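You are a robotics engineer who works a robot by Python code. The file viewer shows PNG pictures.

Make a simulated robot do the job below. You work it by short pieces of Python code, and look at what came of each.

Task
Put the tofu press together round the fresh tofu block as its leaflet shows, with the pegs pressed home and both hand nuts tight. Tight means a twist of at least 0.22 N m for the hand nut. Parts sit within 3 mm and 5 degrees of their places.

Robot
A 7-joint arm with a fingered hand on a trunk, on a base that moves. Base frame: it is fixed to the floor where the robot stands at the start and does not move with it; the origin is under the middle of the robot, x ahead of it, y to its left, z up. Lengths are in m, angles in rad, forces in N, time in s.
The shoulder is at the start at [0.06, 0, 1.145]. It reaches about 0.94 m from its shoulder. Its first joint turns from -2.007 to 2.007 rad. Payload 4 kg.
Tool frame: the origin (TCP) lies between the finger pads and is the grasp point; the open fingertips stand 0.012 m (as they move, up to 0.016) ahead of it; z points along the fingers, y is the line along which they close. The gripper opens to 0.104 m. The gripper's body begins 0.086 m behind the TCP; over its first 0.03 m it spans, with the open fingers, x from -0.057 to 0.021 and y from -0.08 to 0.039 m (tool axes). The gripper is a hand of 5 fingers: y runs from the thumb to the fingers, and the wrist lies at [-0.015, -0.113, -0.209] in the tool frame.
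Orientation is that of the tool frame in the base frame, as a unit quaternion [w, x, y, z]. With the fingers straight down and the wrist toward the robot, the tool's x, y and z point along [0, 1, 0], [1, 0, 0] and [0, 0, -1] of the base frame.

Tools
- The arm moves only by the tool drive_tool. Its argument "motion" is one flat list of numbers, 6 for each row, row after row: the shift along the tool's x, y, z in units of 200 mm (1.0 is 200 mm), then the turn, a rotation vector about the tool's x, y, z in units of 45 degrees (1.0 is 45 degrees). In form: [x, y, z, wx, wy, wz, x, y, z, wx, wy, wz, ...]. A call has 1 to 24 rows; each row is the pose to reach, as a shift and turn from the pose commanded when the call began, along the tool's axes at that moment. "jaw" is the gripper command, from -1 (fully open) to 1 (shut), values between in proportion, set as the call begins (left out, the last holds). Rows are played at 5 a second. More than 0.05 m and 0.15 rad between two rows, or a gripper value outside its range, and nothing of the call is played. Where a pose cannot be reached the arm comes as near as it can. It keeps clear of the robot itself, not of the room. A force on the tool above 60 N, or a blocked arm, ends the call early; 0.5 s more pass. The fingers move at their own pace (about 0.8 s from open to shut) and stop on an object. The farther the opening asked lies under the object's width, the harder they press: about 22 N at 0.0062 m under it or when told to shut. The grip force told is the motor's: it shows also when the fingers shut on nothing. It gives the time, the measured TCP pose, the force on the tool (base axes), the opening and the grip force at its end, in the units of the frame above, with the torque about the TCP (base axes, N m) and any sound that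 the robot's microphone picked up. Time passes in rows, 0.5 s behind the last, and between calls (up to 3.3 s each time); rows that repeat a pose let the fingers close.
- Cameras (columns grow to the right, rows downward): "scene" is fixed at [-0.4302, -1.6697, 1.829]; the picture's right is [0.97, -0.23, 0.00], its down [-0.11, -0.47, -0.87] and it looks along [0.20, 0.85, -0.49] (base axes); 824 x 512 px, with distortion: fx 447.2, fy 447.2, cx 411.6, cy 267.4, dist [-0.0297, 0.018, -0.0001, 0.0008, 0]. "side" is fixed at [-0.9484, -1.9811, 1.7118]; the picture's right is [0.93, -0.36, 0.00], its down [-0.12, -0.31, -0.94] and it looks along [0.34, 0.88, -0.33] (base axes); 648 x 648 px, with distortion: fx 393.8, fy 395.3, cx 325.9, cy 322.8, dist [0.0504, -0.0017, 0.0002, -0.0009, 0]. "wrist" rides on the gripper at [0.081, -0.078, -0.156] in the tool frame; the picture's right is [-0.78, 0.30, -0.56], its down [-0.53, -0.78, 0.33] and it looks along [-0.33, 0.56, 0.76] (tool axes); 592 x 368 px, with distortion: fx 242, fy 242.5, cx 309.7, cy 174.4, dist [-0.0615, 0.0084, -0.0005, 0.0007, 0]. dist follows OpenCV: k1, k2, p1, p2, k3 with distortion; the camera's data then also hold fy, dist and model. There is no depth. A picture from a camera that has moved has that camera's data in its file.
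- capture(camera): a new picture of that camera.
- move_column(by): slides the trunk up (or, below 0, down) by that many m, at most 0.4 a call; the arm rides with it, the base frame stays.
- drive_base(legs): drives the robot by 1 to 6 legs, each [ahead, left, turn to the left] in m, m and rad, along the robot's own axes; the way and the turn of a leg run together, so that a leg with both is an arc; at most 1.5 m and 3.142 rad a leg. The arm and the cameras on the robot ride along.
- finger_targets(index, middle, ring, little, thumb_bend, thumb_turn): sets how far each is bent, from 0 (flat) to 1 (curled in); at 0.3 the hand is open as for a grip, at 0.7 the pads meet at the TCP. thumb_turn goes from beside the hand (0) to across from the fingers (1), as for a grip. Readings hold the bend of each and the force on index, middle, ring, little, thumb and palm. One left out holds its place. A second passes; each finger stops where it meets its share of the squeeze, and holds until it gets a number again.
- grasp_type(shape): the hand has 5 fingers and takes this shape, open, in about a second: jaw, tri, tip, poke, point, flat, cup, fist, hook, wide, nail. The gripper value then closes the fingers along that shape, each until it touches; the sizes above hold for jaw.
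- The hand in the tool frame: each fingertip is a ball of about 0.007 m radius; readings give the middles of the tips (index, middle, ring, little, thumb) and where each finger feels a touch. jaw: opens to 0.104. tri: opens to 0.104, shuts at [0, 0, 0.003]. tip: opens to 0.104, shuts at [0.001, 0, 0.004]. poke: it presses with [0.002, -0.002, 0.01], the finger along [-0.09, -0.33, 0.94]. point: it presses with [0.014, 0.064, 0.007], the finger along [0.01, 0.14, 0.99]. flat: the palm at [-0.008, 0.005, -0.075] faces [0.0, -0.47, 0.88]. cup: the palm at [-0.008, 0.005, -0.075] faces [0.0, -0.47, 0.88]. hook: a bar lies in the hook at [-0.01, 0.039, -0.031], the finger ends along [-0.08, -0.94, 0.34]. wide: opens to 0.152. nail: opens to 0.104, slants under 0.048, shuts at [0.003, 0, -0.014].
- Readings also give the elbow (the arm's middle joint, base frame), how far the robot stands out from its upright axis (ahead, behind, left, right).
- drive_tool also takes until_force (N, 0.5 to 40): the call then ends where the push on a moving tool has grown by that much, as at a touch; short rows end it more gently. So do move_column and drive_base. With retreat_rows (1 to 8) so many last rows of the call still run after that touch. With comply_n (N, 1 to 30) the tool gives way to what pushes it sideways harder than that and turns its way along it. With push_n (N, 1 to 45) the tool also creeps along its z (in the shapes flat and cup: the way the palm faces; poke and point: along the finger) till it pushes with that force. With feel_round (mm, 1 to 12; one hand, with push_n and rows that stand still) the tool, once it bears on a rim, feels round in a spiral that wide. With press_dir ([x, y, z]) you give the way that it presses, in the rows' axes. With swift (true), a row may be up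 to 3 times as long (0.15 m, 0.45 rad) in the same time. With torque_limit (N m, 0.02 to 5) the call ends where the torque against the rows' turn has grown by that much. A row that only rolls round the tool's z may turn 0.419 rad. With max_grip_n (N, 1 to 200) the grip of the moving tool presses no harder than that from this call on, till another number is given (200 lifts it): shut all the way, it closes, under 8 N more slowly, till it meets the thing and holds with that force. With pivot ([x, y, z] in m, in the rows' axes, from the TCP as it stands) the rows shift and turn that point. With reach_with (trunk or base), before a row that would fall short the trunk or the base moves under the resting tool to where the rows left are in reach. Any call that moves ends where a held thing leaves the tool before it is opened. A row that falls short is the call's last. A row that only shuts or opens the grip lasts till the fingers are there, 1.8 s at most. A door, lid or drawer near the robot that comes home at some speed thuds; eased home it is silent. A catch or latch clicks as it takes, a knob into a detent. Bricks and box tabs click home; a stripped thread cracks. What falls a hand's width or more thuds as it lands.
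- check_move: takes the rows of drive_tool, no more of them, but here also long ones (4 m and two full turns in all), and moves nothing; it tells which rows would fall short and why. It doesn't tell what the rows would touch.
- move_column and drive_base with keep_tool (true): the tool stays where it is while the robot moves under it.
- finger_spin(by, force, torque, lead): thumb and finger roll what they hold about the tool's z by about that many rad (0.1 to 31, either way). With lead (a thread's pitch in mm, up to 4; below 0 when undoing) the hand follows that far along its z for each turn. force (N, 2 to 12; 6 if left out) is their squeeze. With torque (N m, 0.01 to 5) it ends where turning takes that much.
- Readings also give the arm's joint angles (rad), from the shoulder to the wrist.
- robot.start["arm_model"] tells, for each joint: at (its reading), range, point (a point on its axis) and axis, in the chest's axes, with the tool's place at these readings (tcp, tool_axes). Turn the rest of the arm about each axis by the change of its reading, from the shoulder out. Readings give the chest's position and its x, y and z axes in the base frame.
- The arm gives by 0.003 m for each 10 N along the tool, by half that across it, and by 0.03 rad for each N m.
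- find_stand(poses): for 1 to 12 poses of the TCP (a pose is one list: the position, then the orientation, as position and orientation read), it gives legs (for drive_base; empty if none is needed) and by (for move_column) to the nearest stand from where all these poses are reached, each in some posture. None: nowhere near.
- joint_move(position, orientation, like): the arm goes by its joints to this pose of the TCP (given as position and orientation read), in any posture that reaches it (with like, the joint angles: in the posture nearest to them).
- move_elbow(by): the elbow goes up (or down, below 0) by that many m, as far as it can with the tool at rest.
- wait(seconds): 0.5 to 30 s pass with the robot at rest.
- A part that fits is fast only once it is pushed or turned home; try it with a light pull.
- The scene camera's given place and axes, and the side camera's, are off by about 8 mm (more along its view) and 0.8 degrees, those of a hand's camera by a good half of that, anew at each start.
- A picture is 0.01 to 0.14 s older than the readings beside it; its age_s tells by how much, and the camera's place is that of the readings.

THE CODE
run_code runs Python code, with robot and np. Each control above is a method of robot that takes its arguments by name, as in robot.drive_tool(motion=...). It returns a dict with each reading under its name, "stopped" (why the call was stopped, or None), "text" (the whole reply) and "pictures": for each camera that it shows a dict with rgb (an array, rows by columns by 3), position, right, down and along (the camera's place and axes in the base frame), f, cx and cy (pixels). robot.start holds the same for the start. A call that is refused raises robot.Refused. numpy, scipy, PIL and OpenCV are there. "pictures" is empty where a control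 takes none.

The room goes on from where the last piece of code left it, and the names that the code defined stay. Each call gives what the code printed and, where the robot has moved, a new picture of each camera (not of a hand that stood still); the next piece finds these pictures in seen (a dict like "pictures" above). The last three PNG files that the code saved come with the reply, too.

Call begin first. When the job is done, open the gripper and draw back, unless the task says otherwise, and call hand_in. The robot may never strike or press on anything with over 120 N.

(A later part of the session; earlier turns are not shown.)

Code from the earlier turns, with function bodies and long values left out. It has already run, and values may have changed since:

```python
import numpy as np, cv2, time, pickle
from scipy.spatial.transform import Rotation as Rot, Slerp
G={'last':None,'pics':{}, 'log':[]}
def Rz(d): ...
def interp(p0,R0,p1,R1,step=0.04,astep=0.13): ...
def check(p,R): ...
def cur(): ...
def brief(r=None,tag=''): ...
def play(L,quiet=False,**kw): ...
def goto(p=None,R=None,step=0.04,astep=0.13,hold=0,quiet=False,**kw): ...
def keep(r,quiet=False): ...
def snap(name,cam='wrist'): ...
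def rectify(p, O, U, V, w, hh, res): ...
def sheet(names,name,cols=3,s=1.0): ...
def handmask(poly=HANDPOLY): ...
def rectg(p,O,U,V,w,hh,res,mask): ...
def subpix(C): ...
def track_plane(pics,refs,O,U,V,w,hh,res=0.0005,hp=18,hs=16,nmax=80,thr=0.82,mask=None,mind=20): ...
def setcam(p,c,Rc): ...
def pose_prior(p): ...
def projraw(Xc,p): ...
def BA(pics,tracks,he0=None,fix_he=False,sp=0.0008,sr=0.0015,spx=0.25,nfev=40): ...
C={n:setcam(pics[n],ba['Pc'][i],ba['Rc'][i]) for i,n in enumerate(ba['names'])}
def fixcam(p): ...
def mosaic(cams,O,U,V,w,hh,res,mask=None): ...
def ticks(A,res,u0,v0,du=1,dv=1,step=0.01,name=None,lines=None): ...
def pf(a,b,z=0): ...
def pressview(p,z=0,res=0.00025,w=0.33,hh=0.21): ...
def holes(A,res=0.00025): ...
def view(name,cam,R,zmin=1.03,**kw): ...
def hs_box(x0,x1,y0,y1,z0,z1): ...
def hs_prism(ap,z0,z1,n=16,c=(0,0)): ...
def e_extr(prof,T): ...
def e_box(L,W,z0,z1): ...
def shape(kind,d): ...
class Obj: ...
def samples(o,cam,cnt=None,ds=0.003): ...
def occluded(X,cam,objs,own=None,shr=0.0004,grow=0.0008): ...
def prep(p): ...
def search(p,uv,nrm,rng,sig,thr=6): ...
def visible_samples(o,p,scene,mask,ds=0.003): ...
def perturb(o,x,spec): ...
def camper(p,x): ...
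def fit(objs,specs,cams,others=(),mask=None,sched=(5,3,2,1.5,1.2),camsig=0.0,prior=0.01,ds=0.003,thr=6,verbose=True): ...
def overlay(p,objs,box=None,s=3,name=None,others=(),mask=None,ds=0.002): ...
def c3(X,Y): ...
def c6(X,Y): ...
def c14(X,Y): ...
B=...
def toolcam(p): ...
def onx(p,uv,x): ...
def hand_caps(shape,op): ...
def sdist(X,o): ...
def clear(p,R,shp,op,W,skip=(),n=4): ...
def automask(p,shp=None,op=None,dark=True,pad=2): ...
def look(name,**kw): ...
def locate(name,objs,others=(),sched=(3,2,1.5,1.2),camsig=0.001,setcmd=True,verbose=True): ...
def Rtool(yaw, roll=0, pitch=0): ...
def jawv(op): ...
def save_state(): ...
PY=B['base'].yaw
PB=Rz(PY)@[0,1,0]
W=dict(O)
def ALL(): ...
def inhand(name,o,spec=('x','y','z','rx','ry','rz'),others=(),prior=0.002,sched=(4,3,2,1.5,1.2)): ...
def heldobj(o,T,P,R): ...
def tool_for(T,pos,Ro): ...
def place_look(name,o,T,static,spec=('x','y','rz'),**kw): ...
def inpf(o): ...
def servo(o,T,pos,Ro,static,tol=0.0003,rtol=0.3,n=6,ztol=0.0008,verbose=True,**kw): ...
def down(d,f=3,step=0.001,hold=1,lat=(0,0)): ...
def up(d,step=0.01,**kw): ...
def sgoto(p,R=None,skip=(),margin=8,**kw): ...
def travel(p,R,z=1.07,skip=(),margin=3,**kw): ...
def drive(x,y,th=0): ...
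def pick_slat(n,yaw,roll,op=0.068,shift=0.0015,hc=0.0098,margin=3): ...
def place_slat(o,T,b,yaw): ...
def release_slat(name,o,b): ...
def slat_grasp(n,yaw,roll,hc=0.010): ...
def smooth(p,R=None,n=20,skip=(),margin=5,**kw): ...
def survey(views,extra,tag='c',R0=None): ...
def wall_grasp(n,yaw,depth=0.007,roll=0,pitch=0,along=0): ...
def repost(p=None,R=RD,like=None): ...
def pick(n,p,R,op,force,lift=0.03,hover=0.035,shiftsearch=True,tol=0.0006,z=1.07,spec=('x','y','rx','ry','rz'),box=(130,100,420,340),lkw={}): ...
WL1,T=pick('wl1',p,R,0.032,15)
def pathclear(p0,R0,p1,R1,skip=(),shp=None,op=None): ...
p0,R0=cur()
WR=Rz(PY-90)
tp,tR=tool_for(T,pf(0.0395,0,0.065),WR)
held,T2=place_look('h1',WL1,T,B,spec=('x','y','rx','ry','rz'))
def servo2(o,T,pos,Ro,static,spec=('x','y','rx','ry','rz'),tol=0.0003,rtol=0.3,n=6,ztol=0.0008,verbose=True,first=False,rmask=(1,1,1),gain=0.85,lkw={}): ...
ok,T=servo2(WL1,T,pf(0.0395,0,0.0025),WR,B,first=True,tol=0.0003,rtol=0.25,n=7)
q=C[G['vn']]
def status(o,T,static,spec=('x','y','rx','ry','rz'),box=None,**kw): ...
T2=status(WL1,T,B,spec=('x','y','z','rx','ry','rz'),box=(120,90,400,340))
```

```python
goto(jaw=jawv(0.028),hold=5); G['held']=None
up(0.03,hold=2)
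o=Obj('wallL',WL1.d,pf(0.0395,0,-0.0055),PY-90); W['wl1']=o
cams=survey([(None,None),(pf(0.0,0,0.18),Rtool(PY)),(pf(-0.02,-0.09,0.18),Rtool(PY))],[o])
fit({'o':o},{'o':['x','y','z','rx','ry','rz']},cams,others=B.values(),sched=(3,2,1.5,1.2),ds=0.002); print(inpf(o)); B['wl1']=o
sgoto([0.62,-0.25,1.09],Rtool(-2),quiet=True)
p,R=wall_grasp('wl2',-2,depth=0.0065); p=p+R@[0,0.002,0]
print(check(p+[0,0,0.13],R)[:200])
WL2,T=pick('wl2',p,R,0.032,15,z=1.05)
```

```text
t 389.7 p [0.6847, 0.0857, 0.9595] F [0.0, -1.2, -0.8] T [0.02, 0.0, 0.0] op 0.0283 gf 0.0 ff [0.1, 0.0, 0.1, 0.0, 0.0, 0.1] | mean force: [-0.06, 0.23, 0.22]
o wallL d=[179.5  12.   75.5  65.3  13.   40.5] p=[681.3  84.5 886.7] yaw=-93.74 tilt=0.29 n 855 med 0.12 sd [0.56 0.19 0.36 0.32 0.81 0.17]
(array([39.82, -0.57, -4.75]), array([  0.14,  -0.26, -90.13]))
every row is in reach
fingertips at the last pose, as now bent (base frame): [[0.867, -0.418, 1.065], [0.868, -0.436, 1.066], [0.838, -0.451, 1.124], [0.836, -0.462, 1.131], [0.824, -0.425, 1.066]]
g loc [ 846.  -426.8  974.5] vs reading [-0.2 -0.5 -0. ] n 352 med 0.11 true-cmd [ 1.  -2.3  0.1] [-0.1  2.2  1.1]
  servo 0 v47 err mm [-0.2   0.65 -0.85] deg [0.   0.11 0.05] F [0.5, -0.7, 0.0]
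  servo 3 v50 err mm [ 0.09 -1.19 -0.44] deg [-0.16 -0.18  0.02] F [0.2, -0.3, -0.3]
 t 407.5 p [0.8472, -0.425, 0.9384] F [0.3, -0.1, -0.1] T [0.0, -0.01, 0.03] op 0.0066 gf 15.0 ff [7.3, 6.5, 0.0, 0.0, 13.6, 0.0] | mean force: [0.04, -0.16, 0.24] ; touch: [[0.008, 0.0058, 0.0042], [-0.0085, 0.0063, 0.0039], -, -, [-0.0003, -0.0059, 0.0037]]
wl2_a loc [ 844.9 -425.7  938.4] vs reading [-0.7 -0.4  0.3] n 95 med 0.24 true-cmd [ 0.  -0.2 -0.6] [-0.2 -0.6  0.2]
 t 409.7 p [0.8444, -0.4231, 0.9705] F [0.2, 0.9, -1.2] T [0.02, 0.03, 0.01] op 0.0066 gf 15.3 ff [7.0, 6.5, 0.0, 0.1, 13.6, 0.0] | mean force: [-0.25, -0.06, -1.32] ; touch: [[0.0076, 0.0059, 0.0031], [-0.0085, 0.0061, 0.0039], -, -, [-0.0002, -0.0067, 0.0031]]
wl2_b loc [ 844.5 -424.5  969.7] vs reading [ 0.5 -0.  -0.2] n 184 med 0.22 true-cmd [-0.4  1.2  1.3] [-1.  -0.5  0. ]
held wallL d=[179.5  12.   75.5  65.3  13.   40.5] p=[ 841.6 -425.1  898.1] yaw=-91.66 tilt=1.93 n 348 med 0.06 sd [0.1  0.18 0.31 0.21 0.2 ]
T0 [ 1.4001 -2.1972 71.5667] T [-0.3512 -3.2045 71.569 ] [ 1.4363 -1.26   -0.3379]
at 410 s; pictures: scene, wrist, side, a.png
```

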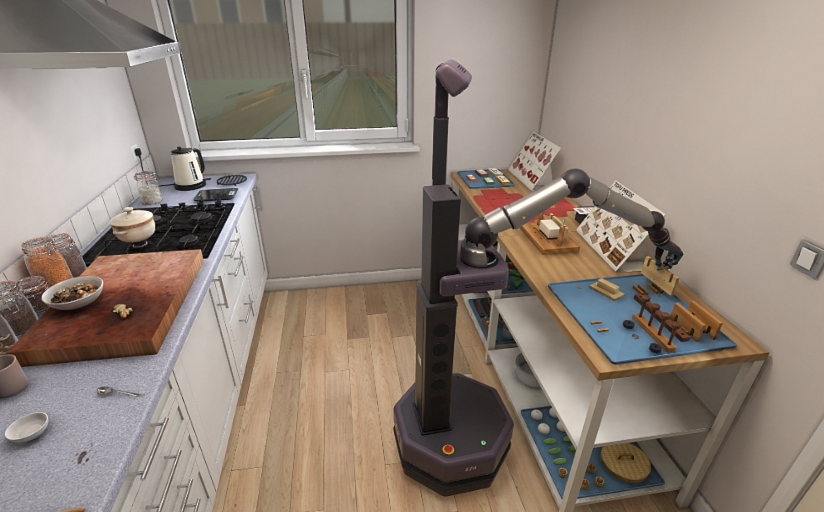

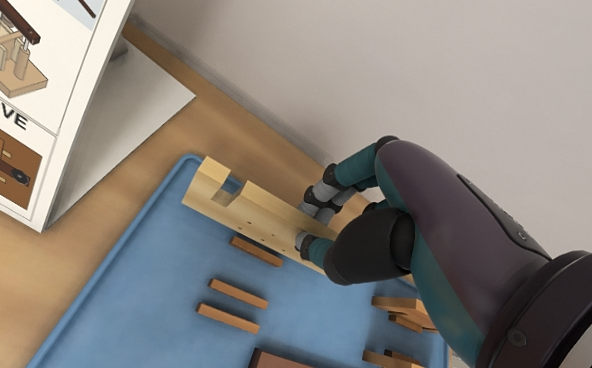

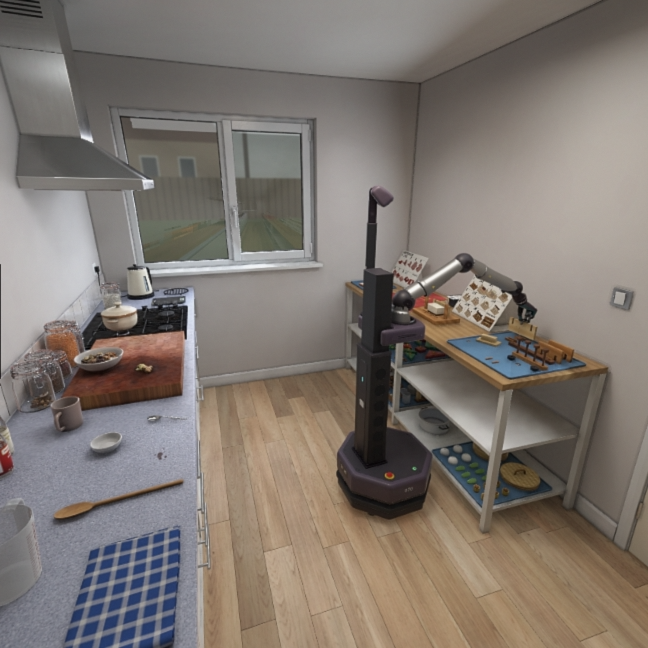

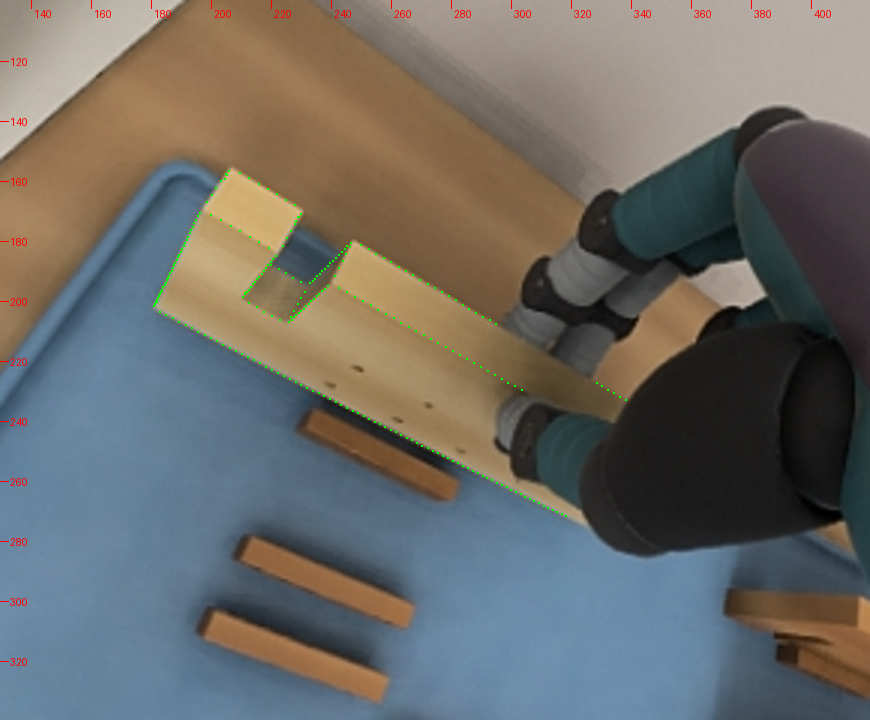

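```python
G['held']=(WL2,T)
p0,R0=cur(); smooth([p0[0],p0[1],1.02],n=6,margin=3)
tp,tR=tool_for(T,pf(-0.041,0,0.155),WR)
smooth([0.62,-0.42,1.09],tR,n=14)
smooth(tp,tR,n=24)
tp,tR=tool_for(T,pf(-0.041,0,0.068),WR); smooth(tp,tR,n=10); goto(hold=2,quiet=True)
T=status(WL2,T,B)
ok,T=servo2(WL2,T,pf(-0.0405,0,0.058),WR,B,first=True,tol=0.001,rtol=0.6,n=2)
ok,T=servo2(WL2,T,pf(-0.0405,0,0.03),WR,B,first=True,tol=0.001,rtol=0.6,ztol=0.003,n=1)
ok,T=servo2(WL2,T,pf(-0.0395,0,0.008),WR,B,first=True,tol=0.001,rtol=0.5,ztol=0.002,n=1)
ok,T=servo2(WL2,T,pf(-0.0395,0,0.0025),WR,B,first=True,tol=0.0003,rtol=0.25,n=7)
if ok:
    down(0.011,f=4)
T2=status(WL2,T,B,spec=('x','y','z','rx','ry','rz'),box=(120,60,400,340))
```

```text
held (array([-40.61,  -1.58,  69.83]), array([ -0.11,  -0.46, -89.78])) T [-0.8 -2.9 71.6]
  servo 0 v52 err mm [-1.17 -0.03 -0.3 ] deg [0.04 0.12 0.25] F [0.3, -0.3, -0.8] T [-0.8 -3.  71.6]
  servo 1 v53 err mm [ 0.86 -0.13 -0.52] deg [ 0.23 -0.16 -0.09] F [0.2, 0.5, -0.6] T [-0.8 -2.9 71.6]
  servo 0 v54 err mm [-0.06  0.89  0.72] deg [ 0.23 -0.14 -0.09] F [-0.1, -0.1, -1.3] T [-0.8 -3.  71.6]
  servo 0 v55 err mm [ 0.3  -0.53 -0.54] deg [-0.37  0.01 -0.1 ] F [0.6, 0.1, -0.9] T [-0.9 -3.  71.6]
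  servo 0 v56 err mm [0.32 0.44 0.23] deg [ 0.1  -0.13  0.4 ] F [0.2, 0.7, -1.6] T [-0.8 -2.8 71.6]
  servo 1 v57 err mm [ 0.71 -0.75 -0.03] deg [-0.12  0.05 -0.07] F [0.1, 0.7, -0.3] T [-0.9 -2.9 71.6]
  servo 2 v58 err mm [-0.42  0.15  0.92] deg [ 0.01 -0.12 -0.02] F [-0.8, -0.2, -0.7] T [-0.8 -2.7 71.6]
  servo 3 v59 err mm [ 0.21 -0.82 -0.49] deg [-0.09 -0.07 -0.03] F [-0.1, -0.4, -0.5] T [-0.9 -2.7 71.6]
  servo 4 v60 err mm [ 0.04 -0.6   0.04] deg [-0.09 -0.05 -0.02] F [-0.3, 1.1, -0.7] T [-0.9 -2.7 71.6]
  servo 5 v61 err mm [0.06 0.82 0.69] deg [ 0.03 -0.07  0.02] F [-0.7, -0.5, -1.0] T [-0.8 -2.7 71.6]
  servo 6 v62 err mm [-1.17  0.26 -0.63] deg [ 0.05  0.51 -0.06] F [0.2, 1.2, -2.4] T [-0.8 -2.8 71.6]
  servo 7 v63 err mm [0.26 0.01 0.21] deg [0.34 0.02 0.  ] F [-0.7, -0.2, -1.1] T [-0.9 -2.8 71.6]
  held (array([-39.04,   0.12,   2.02]), array([ -0.11,   0.44, -89.96])) T [-0.8 -2.6 72.3]
at 435 s; pictures: scene, wrist, side, b.png
```

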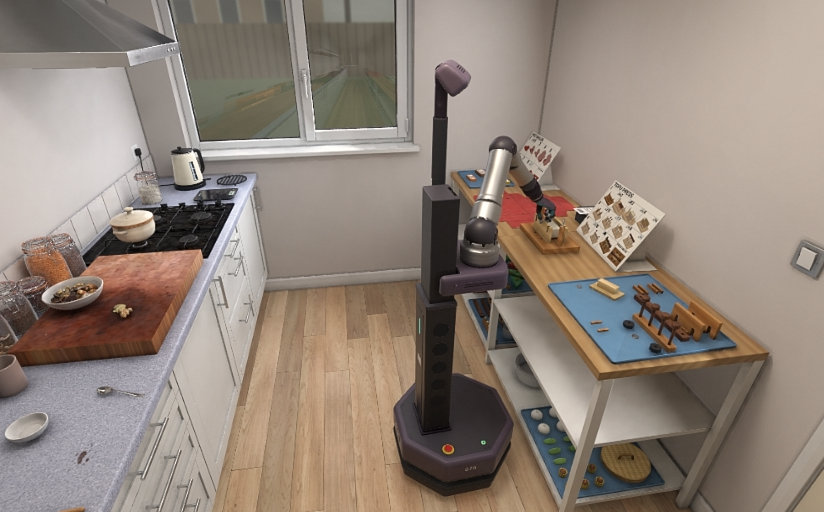

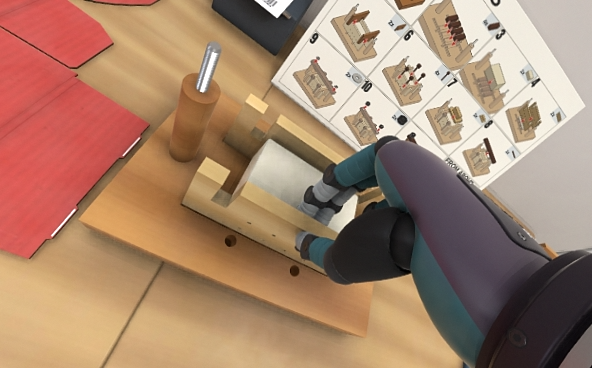

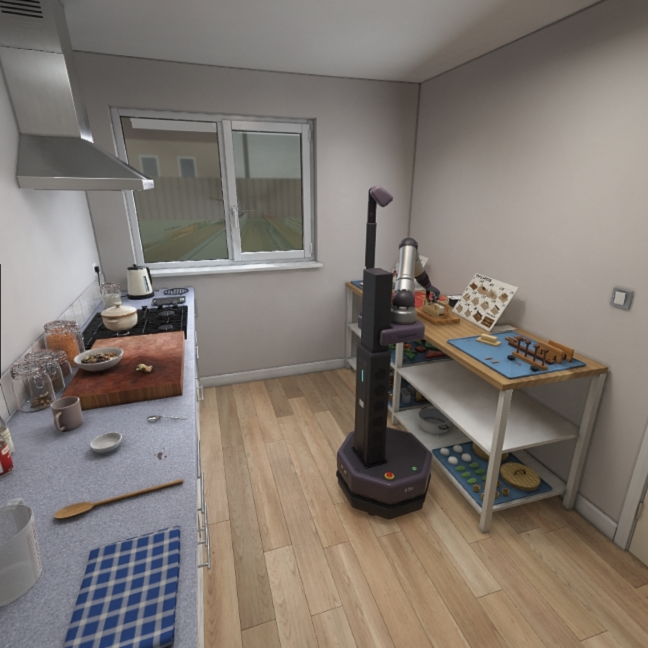

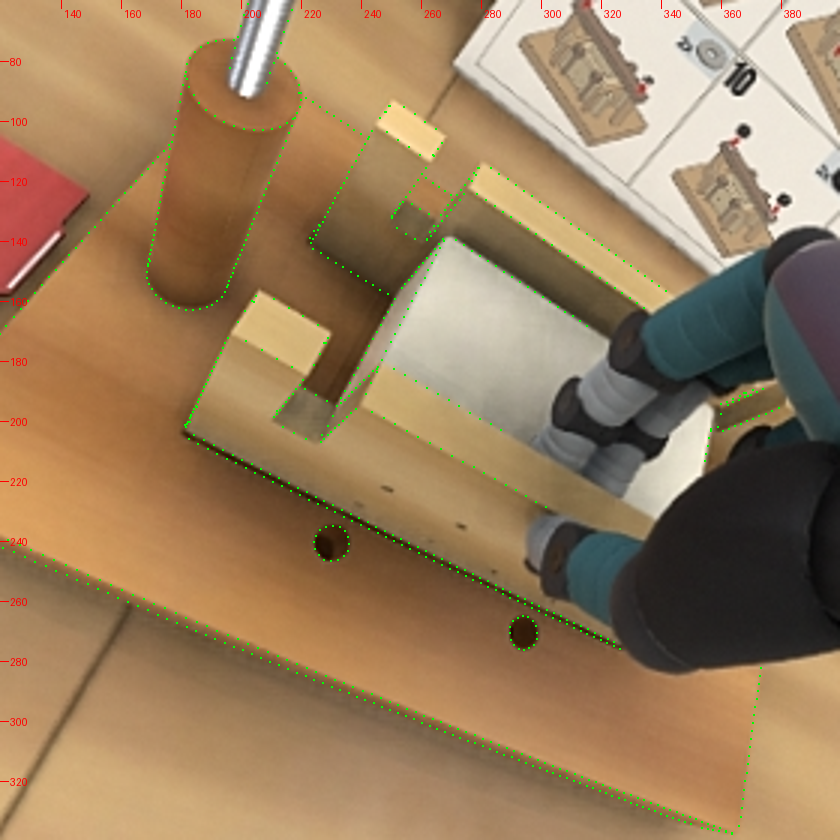

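```python
down(0.011,f=4)
T2=status(WL2,T,B,spec=('x','y','z','rx','ry','rz'))
```

```text
t 437.2 p [0.6024, 0.0882, 0.9611] F [-0.1, -1.8, 0.8] T [0.0, 0.0, -0.01] op 0.006 gf 14.8 ff [7.4, 6.6, 0.1, 0.1, 13.7, 0.0] | touch: [[0.0081, 0.006, 0.0039], [-0.0079, 0.0053, 0.0035], -, -, [0.0002, -0.006, 0.0034]] ; stopped in row 8: the force on the tool changed by as much as was asked; the commanded pose now lies on the row's line, as far along as the tool got
  held (array([-39.49,   0.93,  -2.  ]), array([  0.4,   1.6, -90. ])) T [ 0.4 -2.3 71.9]
at 437 s; pictures: scene, wrist, side
```

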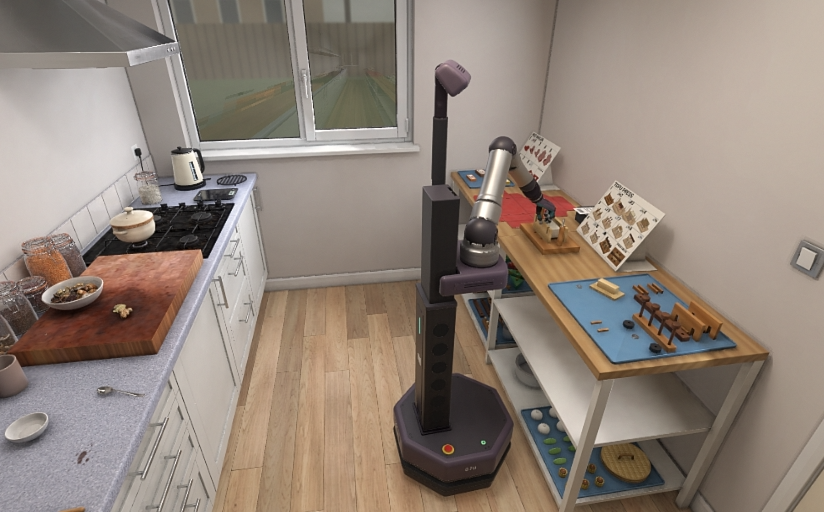

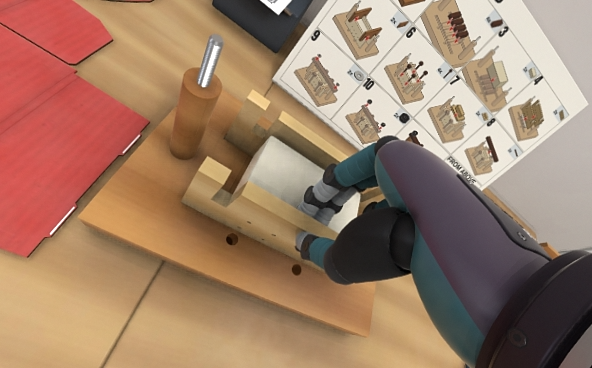

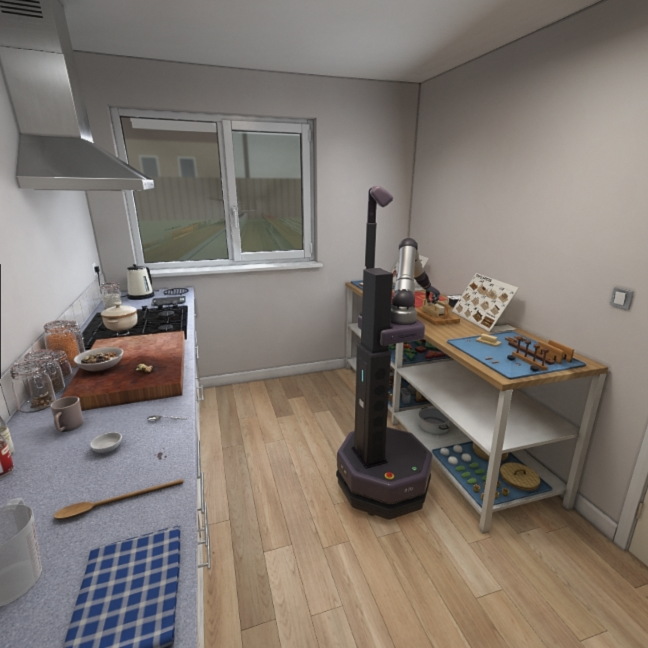

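```python
p0,R0=cur(); goto(p0-PB*0.0014+[0,0,0.0003],hold=2)
T2=status(WL2,T2,B,spec=('x','y','z','rx','ry','rz'))
down(0.006,f=4)
T2=status(WL2,T2,B,spec=('x','y','z','rx','ry','rz'))
```

```text
t 437.9 p [0.6023, 0.0882, 0.9611] F [-0.8, -1.9, 0.7] T [-0.01, -0.01, -0.03] op 0.006 gf 14.5 ff [7.4, 6.5, 0.0, 0.0, 13.8, 0.1] | mean force: [0.24, -1.89, 0.94] ; touch: [[0.008, 0.0056, 0.0039], [-0.0076, 0.0064, 0.004], -, -, [-0.0003, -0.0059, 0.003]]
  held (array([-39.38,   1.02,  -2.18]), array([  0.47,   1.7 , -89.92])) T [ 0.4 -2.1 72.2]
 t 439.8 p [0.6029, 0.0886, 0.9601] F [0.3, 0.2, 1.4] T [-0.02, -0.02, -0.02] op 0.006 gf 15.3 ff [7.1, 6.8, 0.1, 0.1, 13.9, 0.1] | touch: [[0.0082, 0.0061, 0.0036], [-0.008, 0.0057, 0.0041], -, -, [0.0, -0.0056, 0.0023]] ; stopped in row 7: the force on the tool changed by as much as was asked; the commanded pose now lies on the row's line, as far along as the tool got
  held (array([-39.03,  -0.23,  -5.09]), array([  0.31,   0.1 , -89.79])) T [-1.3 -2.1 72.4]
at 440 s; pictures: scene, wrist, side
```

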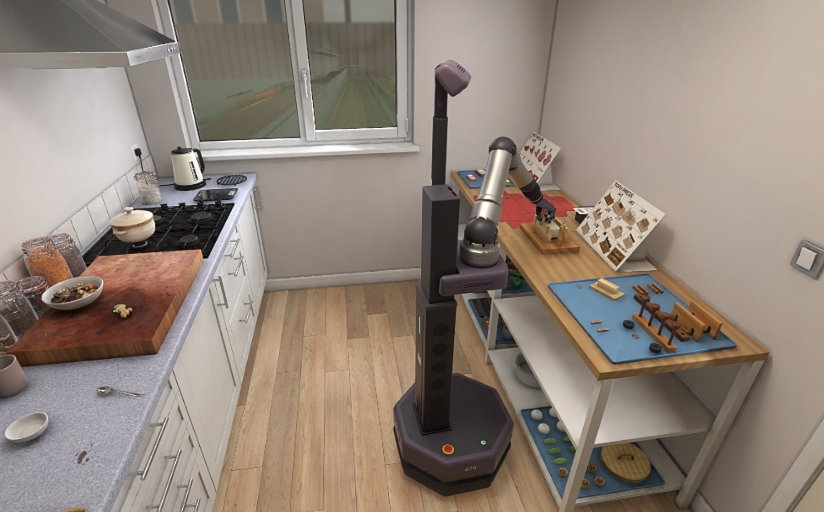

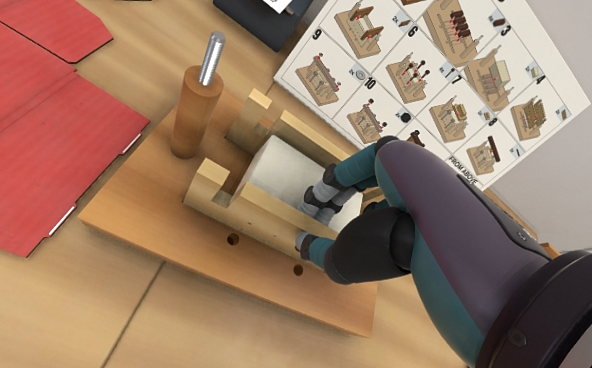

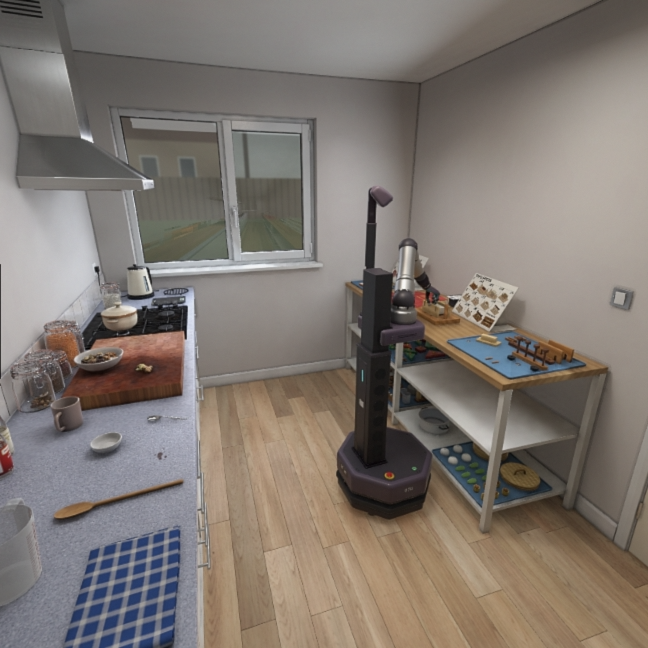

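```python
goto(jaw=jawv(0.028),hold=5,quiet=True); G['held']=None
up(0.03,hold=2)
o=Obj('wallL',WL2.d,pf(-0.0395,0,-0.005),PY-90); W['wl2']=o
cams=survey([(None,None),(pf(0.0,0,0.18),Rtool(PY)),(pf(0.02,-0.09,0.18),Rtool(PY)),(pf(0.06,-0.03,0.17),Rtool(PY-20))],[o])
B['wl2']=o
fit({k:B[k] for k in('wl1','wl2','tofu','base')},{'wl1':['x','y','z','rz'],'wl2':['x','y','z','rz'],'tofu':['x','y','z','rz']},cams,others=[B['postL'],B['postR']],sched=(3,2,1.5,1.2),ds=0.002,camsig=0.0005)
for k in('wl1','wl2','tofu'):
    B[k].R=Rz(B[k].yaw); print(k,inpf(B[k]))
for n in('we1','we2'):
    W[n].d=np.array([0.1348,0.012,0.0692,0.0395,0.0133,0.0355]); W[n].p[2]=0.8668
for pitch in(0,-5,-8):
    p,R=wall_grasp('we1',-2,depth=0.007,pitch=pitch); Tn=(R.T@(W['we1'].p-p),R.T@W['we1'].R)
    for b,yw in((0.0653,PY),(-0.0653,PY+180)):
        tp,tR=tool_for(Tn,pf(0,b,0.0007),Rz(yw)); print(pitch,b,np.round(tR[:,1],2),clear(tp,tR,'tri',0.012,ALL(),n=2),clear(tp,tR,'tri',0.022,ALL(),n=2))
```

```text
wl1 wallL d=[179.5  12.   75.5  65.3  13.   40.5] p=[681.2  84.5 886.7] yaw=-93.66 tilt=0.29 n 1132 med 0.10 sd [0.09 0.1  0.25 0.11]
wl2 wallL d=[179.5  12.   75.5  65.3  13.   40.5] p=[602.2  89.7 886.7] yaw=-93.43 tilt=0.00 n 1126 med 0.10 sd [0.07 0.09 0.26 0.08]
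tofu box d=[111.2  57.4  41.9] p=[641.4  87.4 902.9] yaw=-93.65 tilt=0.00 n 743 med 0.16 sd [0.11 0.1  0.29 0.22]
wl1 (array([39.76, -0.56, -4.77]), array([  0.  ,   0.  , -90.04]))
wl2 (array([-39.44,  -0.33,  -4.73]), array([  0.  ,   0.  , -89.81]))
tofu (array([-0.1 , -0.21, 11.45]), array([  0.  ,   0.  , -90.03]))
0 0.0653 [0.06 1.   0.  ] [(2.2, 'tofu', [0, -14, 3]), (3.1, 'postL', [-9, 27, -34])] [(-0.8, 'postL', [-9, 32, -34]), (2.2, 'tofu', [0, -19, 3])]
0 -0.0653 [-0.06 -1.    0.  ] [(2.2, 'tofu', [0, -14, 3]), (3.3, 'postR', [-9, 27, -34])] [(-0.6, 'postR', [-9, 32, -34]), (2.2, 'tofu', [0, -19, 3])]
-5 0.0653 [0.06 0.99 0.09] [(0.9, 'tofu', [0, -14, 3]), (6.8, 'postL', [-9, 27, -34])] [(0.5, 'tofu', [0, -19, 3]), (3.2, 'postL', [-9, 32, -34])]
-5 -0.0653 [-0.06 -0.99  0.09] [(0.9, 'tofu', [0, -14, 3]), (6.9, 'postR', [-9, 27, -34])] [(0.5, 'tofu', [0, -19, 3]), (3.4, 'postR', [-9, 32, -34])]
-8 0.0653 [0.06 0.99 0.14] [(0.2, 'tofu', [0, -14, 3]), (9.0, 'postL', [-9, 27, -34])] [(-0.5, 'tofu', [0, -19, 3]), (5.3, 'postL', [-9, 29, -25])]
-8 -0.0653 [-0.06 -0.99  0.14] [(0.2, 'tofu', [0, -14, 3]), (9.2, 'postR', [-9, 27, -34])] [(-0.5, 'tofu', [0, -19, 3]), (5.5, 'postR', [-9, 29, -25])]
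at 447 s; pictures: scene, wrist, side
```

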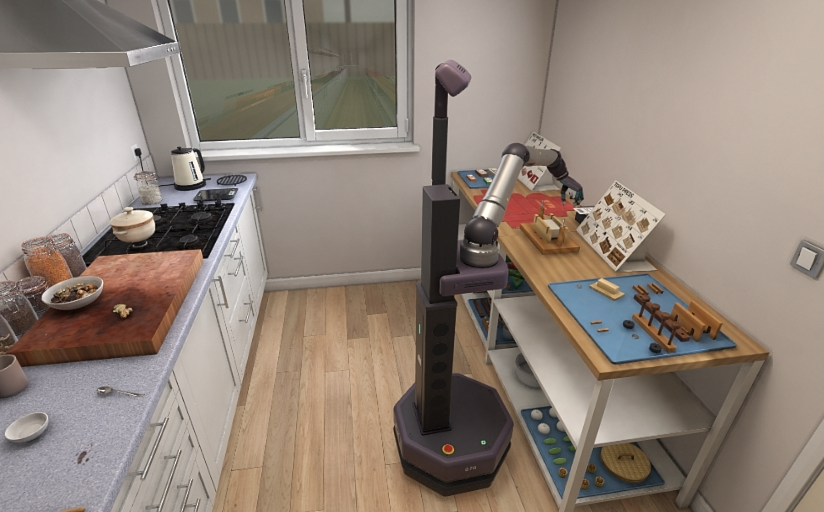

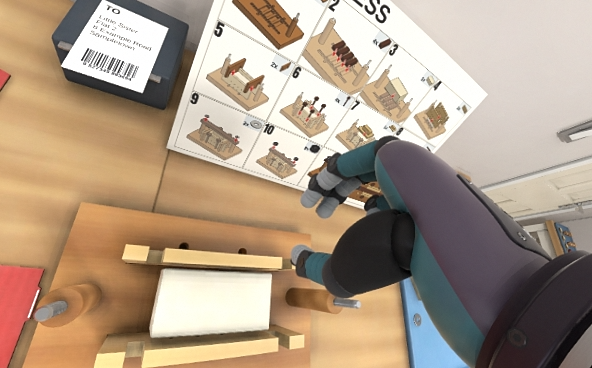

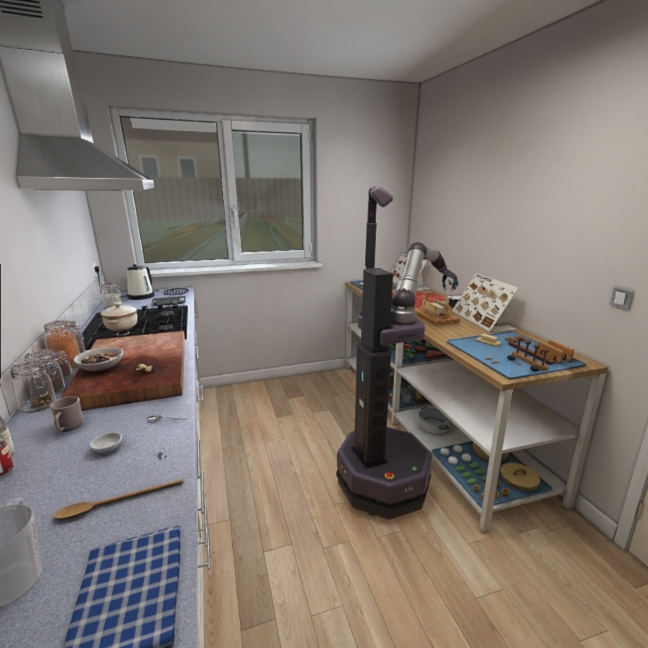

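```python
sgoto([0.58,-0.25,1.10],Rtool(-2),quiet=True)
drive(0.055,-0.60)
p,R=wall_grasp('we1',-2,depth=0.0065,pitch=-4); p=p+R@[0,0.001,0]
print(clear(p,R,'tri',0.032,ALL()))
WE1,T=pick('we1',p,R,0.032,15,z=1.06,tol=0.0008)
```

```text
base [0.0549, -0.6014, 0.002] None
[(9.0, 'we1', [0, -24, 3]), (22.8, 'we2', [10, 29, -11]), (36.4, 'bar', [0, -24, 3]), (40.2, 'rack2', [0, -24, 3])]
g loc [ 771.6 -671.1  967.8] vs reading [ 0.4 -0.   1.1] n 664 med 0.14 true-cmd [ 1.5  0.1 -0.4] [4.3 4.5 1.8]
  servo 0 v68 err mm [ 0.03 -0.56 -1.  ] deg [-0.32 -0.09  0.12] F [-0.1, 0.2, 0.3]
  servo 1 v69 err mm [-0.71 -0.13  0.05] deg [ 0.12  0.36 -0.34] F [-0.3, 0.2, 1.3]
 t 462.6 p [0.7694, -0.6698, 0.9327] F [0.9, 0.7, 0.1] T [-0.01, 0.01, 0.01] op 0.0058 gf 14.7 ff [7.3, 7.1, 0.0, 0.0, 14.4, 0.1] | mean force: [0.09, -0.04, 0.13] ; touch: [[0.0087, 0.0043, 0.0039], [-0.0087, 0.0053, 0.0041], -, -, [-0.0001, -0.0068, 0.0021]]
we1_a loc [ 769.8 -671.1  932.8] vs reading [ 0.3 -0.2  0.3] n 446 med 0.14 true-cmd [-0.1  0.4 -0.4] [-1.3 -1.3  2.2]
 t 464.8 p [0.7697, -0.6708, 0.9634] F [0.5, -0.7, -1.4] T [0.05, 0.04, -0.02] op 0.0058 gf 14.9 ff [7.2, 7.1, 0.0, 0.0, 14.4, 0.0] | mean force: [-0.15, 0.26, -1.1] ; touch: [[0.0094, 0.0055, 0.0044], [-0.0086, 0.0046, 0.0039], -, -, [0.0006, -0.007, 0.0035]]
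we1_b loc [ 769.7 -670.3  963.4] vs reading [ 0.5  0.7 -0.1] n 472 med 0.13 true-cmd [-0.1  0.8  0.6] [-0.1  0.1  0.1]
held wallE d=[134.8  12.   69.2  39.5  13.3  35.5] p=[ 768.9 -670.1  897.4] yaw=-91.66 tilt=0.81 n 280 med 0.10 sd [0.13 0.21 0.47 0.26 0.32]
T0 [-0.1894 -4.6691 65.8289] T [ 0.1543 -5.1149 65.8002] [-0.7957  0.1884 -0.299 ]
at 465 s; pictures: scene, wrist, side, a.png
```

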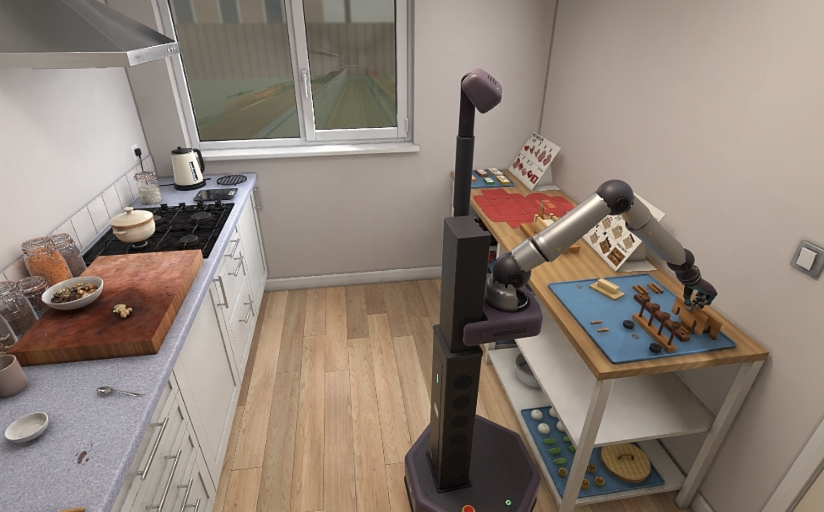

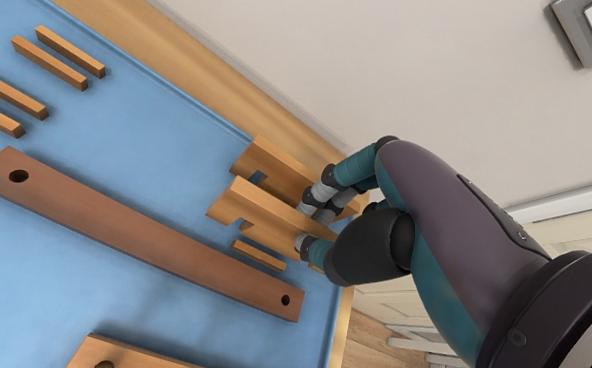

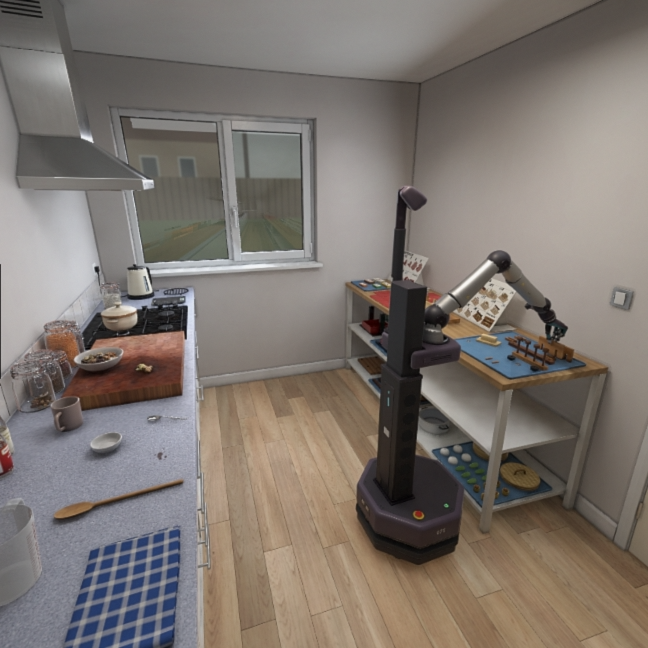

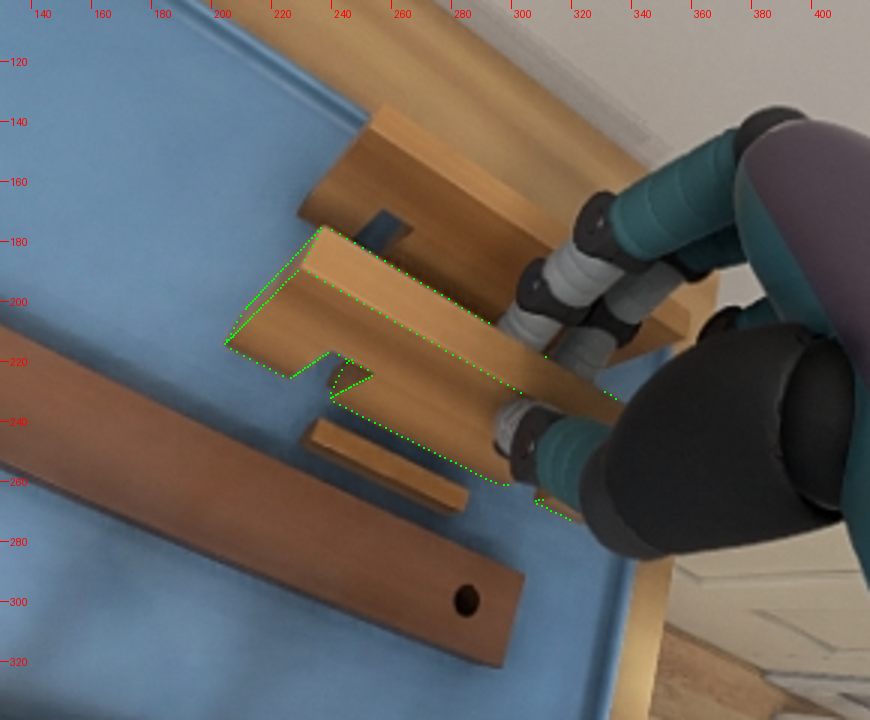

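```python
G['held']=(WE1,T)
p0,R0=cur(); smooth([p0[0],p0[1],1.12],n=10,margin=3)
smooth([0.60,-0.60,1.13],n=10)
drive(0.07,-0.12)
ER=Rz(PY); a_,b_=0.0001,0.06485
tp,tR=tool_for(T,pf(a_,b_,0.16),ER)
smooth(tp,tR,n=24)
tp,tR=tool_for(T,pf(a_,b_,0.088),ER); smooth(tp,tR,n=10); goto(hold=2,quiet=True)
print(G['last']['joint angles'],G['last']['elbow'])
T=status(WE1,T,B)
ok,T=servo2(WE1,T,pf(a_,b_,0.074),ER,B,first=True,tol=0.0004,rtol=0.35,n=6,ztol=0.0015)
q=C[G['vn']]; overlay(q,[G['heldnow']]+list(B.values()),(120,120,420,368),3,'b.png',mask=q['mask'],ds=0.003)
```

```text
base [0.0729, -0.1239, -0.01] None
[0.089, 0.789, 0.625, 1.347, 0.281, 0.841, -1.351] [0.3843, -0.1464, 1.3918]
  held (array([-1.54, 63.97, 86.88]), array([ 0.05,  0.13, -0.12])) T [ 0.3 -4.8 65.8]
  servo 0 v71 err mm [-0.28  0.74  0.09] deg [ 0.2   0.15 -0.14] F [0.0, 0.5, -0.8] T [ 0.3 -4.8 65.8]
  servo 1 v72 err mm [ 1.06 -0.48  0.  ] deg [ 0.08 -0.3  -0.09] F [0.5, -0.4, -0.8] T [ 0.3 -4.8 65.8]
  servo 2 v73 err mm [-0.01  0.21 -0.16] deg [ 0.02 -0.31 -0.09] F [0.7, 0.0, 0.0] T [ 0.3 -4.8 65.8]
at 485 s; pictures: scene, wrist, side, b.png
```

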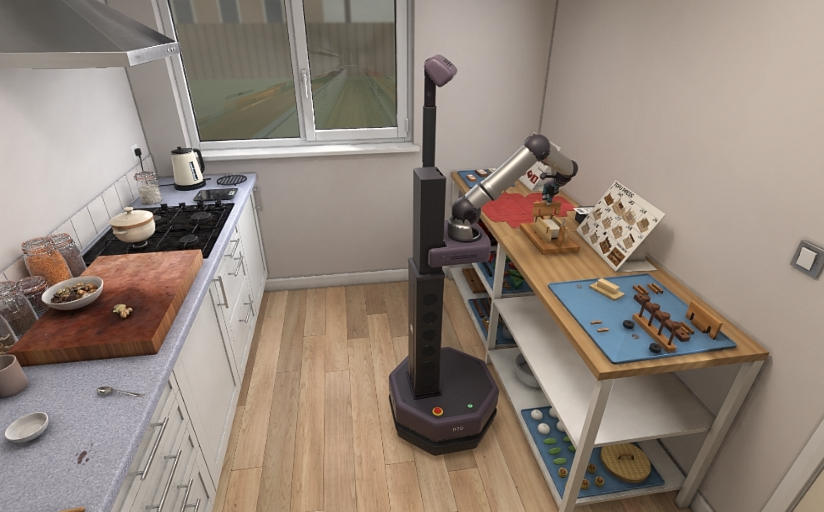

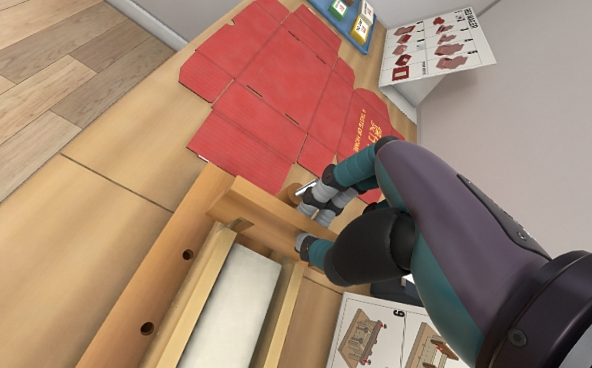

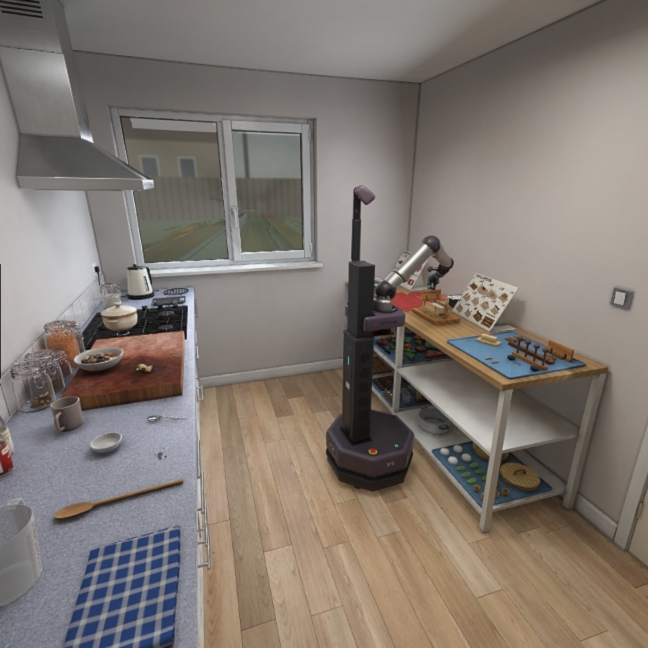

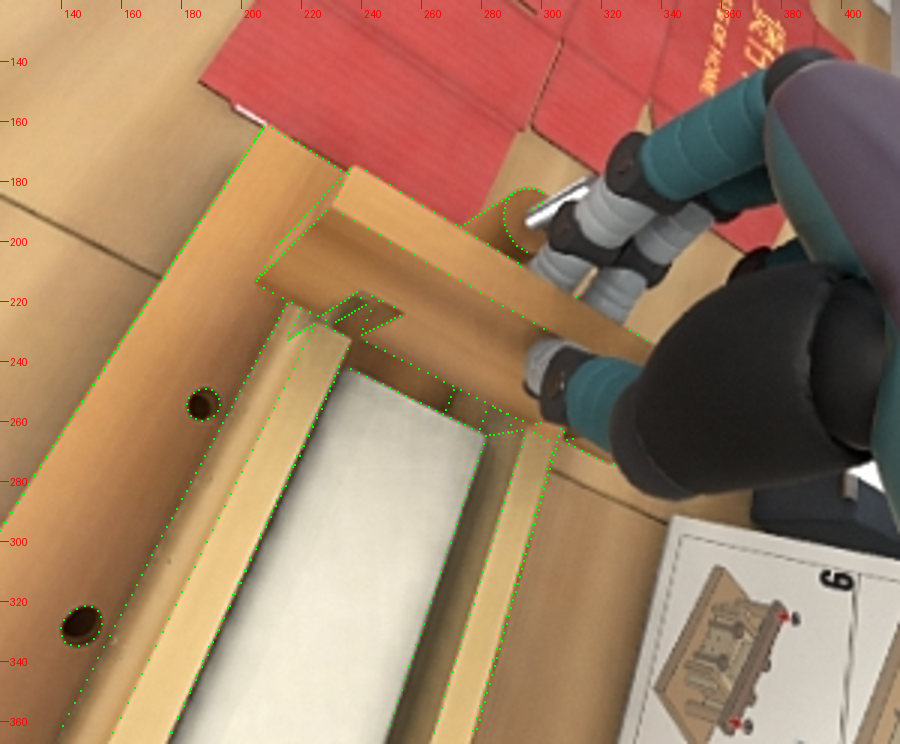

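```python
def lower_to(o,T,pos,Ro,f=3,step=0.002,static=None,spec=('x','y','z','rx','ry','rz'),**kw):
    tp,tR=tool_for(T,pos,Ro); r=goto(tp,tR,step=step,hold=1,until_force=f,quiet=True)
    print('  F',r['ft_force'],'stopped' if r['stopped'] else '')
    T2=status(o,T,static or B,spec=spec,**kw); return (not r['stopped']),T2
ok,T_=lower_to(WE1,T,pf(a_,b_,0.064),ER,step=0.0015)
if ok: ok,T_=lower_to(WE1,T,pf(a_,b_,0.042),ER,step=0.003)
if ok: ok,T=servo2(WE1,T,pf(a_,b_,0.0385),ER,B,first=True,tol=0.00035,rtol=0.35,n=6,ztol=0.001)
if ok:
    r=down(0.010,f=3); T_=status(WE1,T,B,spec=('x','y','z','rx','ry','rz'))
```

```text
F [-0.8, 0.8, -0.9] 
  held (array([ 0.2 , 65.5 , 63.46]), array([-0.04,  0.22, -0.08])) T [ 0.3 -4.7 66.3]
  F [-0.8, -0.3, -0.7] 
  held (array([-0.43, 64.46, 41.99]), array([-0.18, -0.  ,  0.44])) T [-0.1 -4.5 66.7]
  servo 0 v76 err mm [ 0.02 -0.86 -1.19] deg [-0.36 -0.08 -0.2 ] F [-0.7, -0.4, -1.5] T [ 0.6 -4.8 65.8]
  servo 1 v77 err mm [-0.01 -0.26 -0.43] deg [ 0.03  0.02 -0.22] F [0.9, 0.4, -1.5] T [ 0.6 -4.9 65.8]
 t 492.8 p [0.6472, 0.1559, 0.9867] F [-0.6, 0.1, -0.1] T [-0.02, 0.06, 0.0] op 0.0058 gf 14.7 ff [7.9, 6.9, 0.1, 0.1, 15.0, 0.0] | touch: [[0.009, 0.0039, 0.0041], [-0.009, 0.0049, 0.0039], -, -, [0.0, -0.0081, 0.0031]]
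  held (array([ 0.42, 65.95, 27.38]), array([-0.22,  0.27, -0.12])) T [ 0.8 -4.6 67. ]
at 493 s; pictures: scene, wrist, side
```

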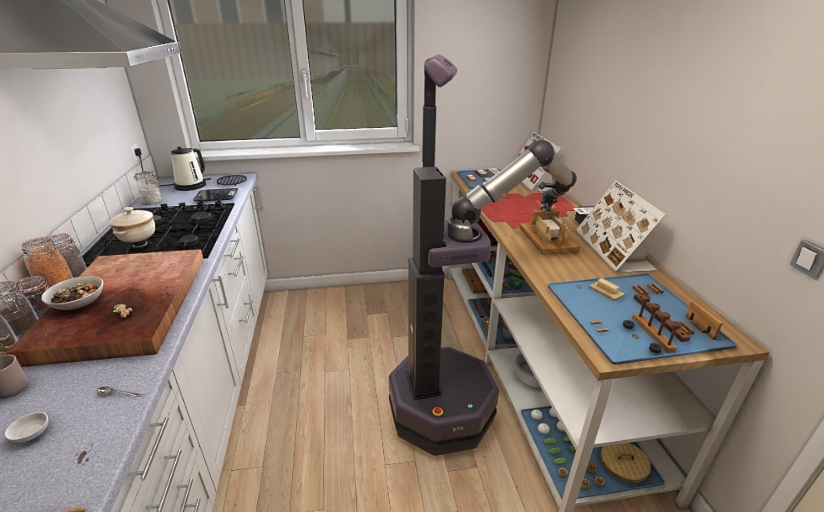

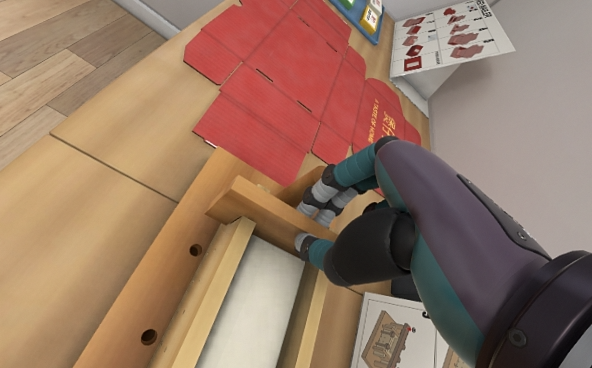

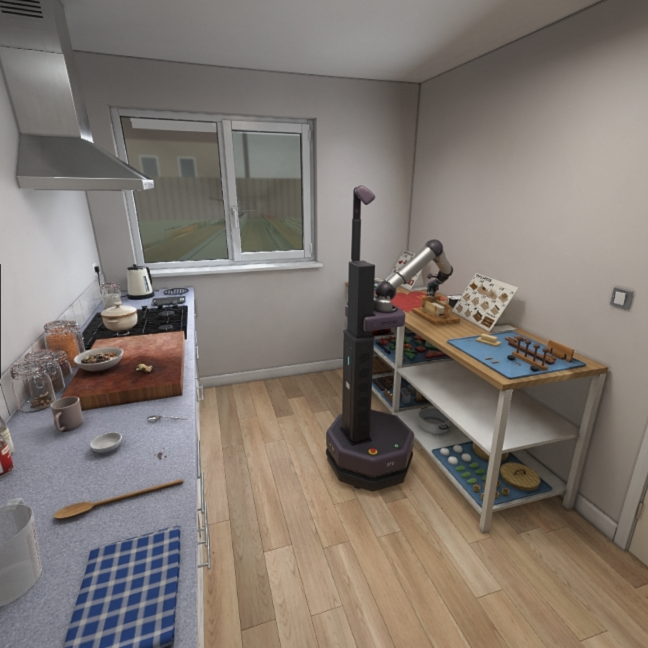

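```python
ok,T_=lower_to(WE1,T,pf(a_,b_,0.008),ER,step=0.002)
if ok:
    r=down(0.009,f=2.5); T_=status(WE1,T,B,spec=('x','y','z','rx','ry','rz'),box=(120,120,420,368))
```

```text
F [-1.1, -0.7, 0.9] 
  held (array([ 0.08, 64.85,  7.41]), array([ 0.1 , -0.03, -0.11])) T [ 0.4 -4.6 66.5]
 t 497.2 p [0.648, 0.1537, 0.9637] F [2.0, 0.5, -1.5] T [0.05, 0.03, -0.08] op 0.0059 gf 15.1 ff [8.1, 10.5, 0.0, 0.0, 14.9, 0.0] | touch: [[0.0092, 0.0041, 0.004], [-0.0088, 0.0054, 0.004], -, -, [0.0006, -0.0068, 0.0035]] ; stopped in row 4: the force on the tool changed by as much as was asked; the commanded pose now lies on the row's line, as far along as the tool got
  held (array([ 0.43, 64.76,  5.87]), array([ 0.18,  0.16, -0.19])) T [ 0.5 -4.7 66.3]
at 497 s; pictures: scene, wrist, side, b.png
```

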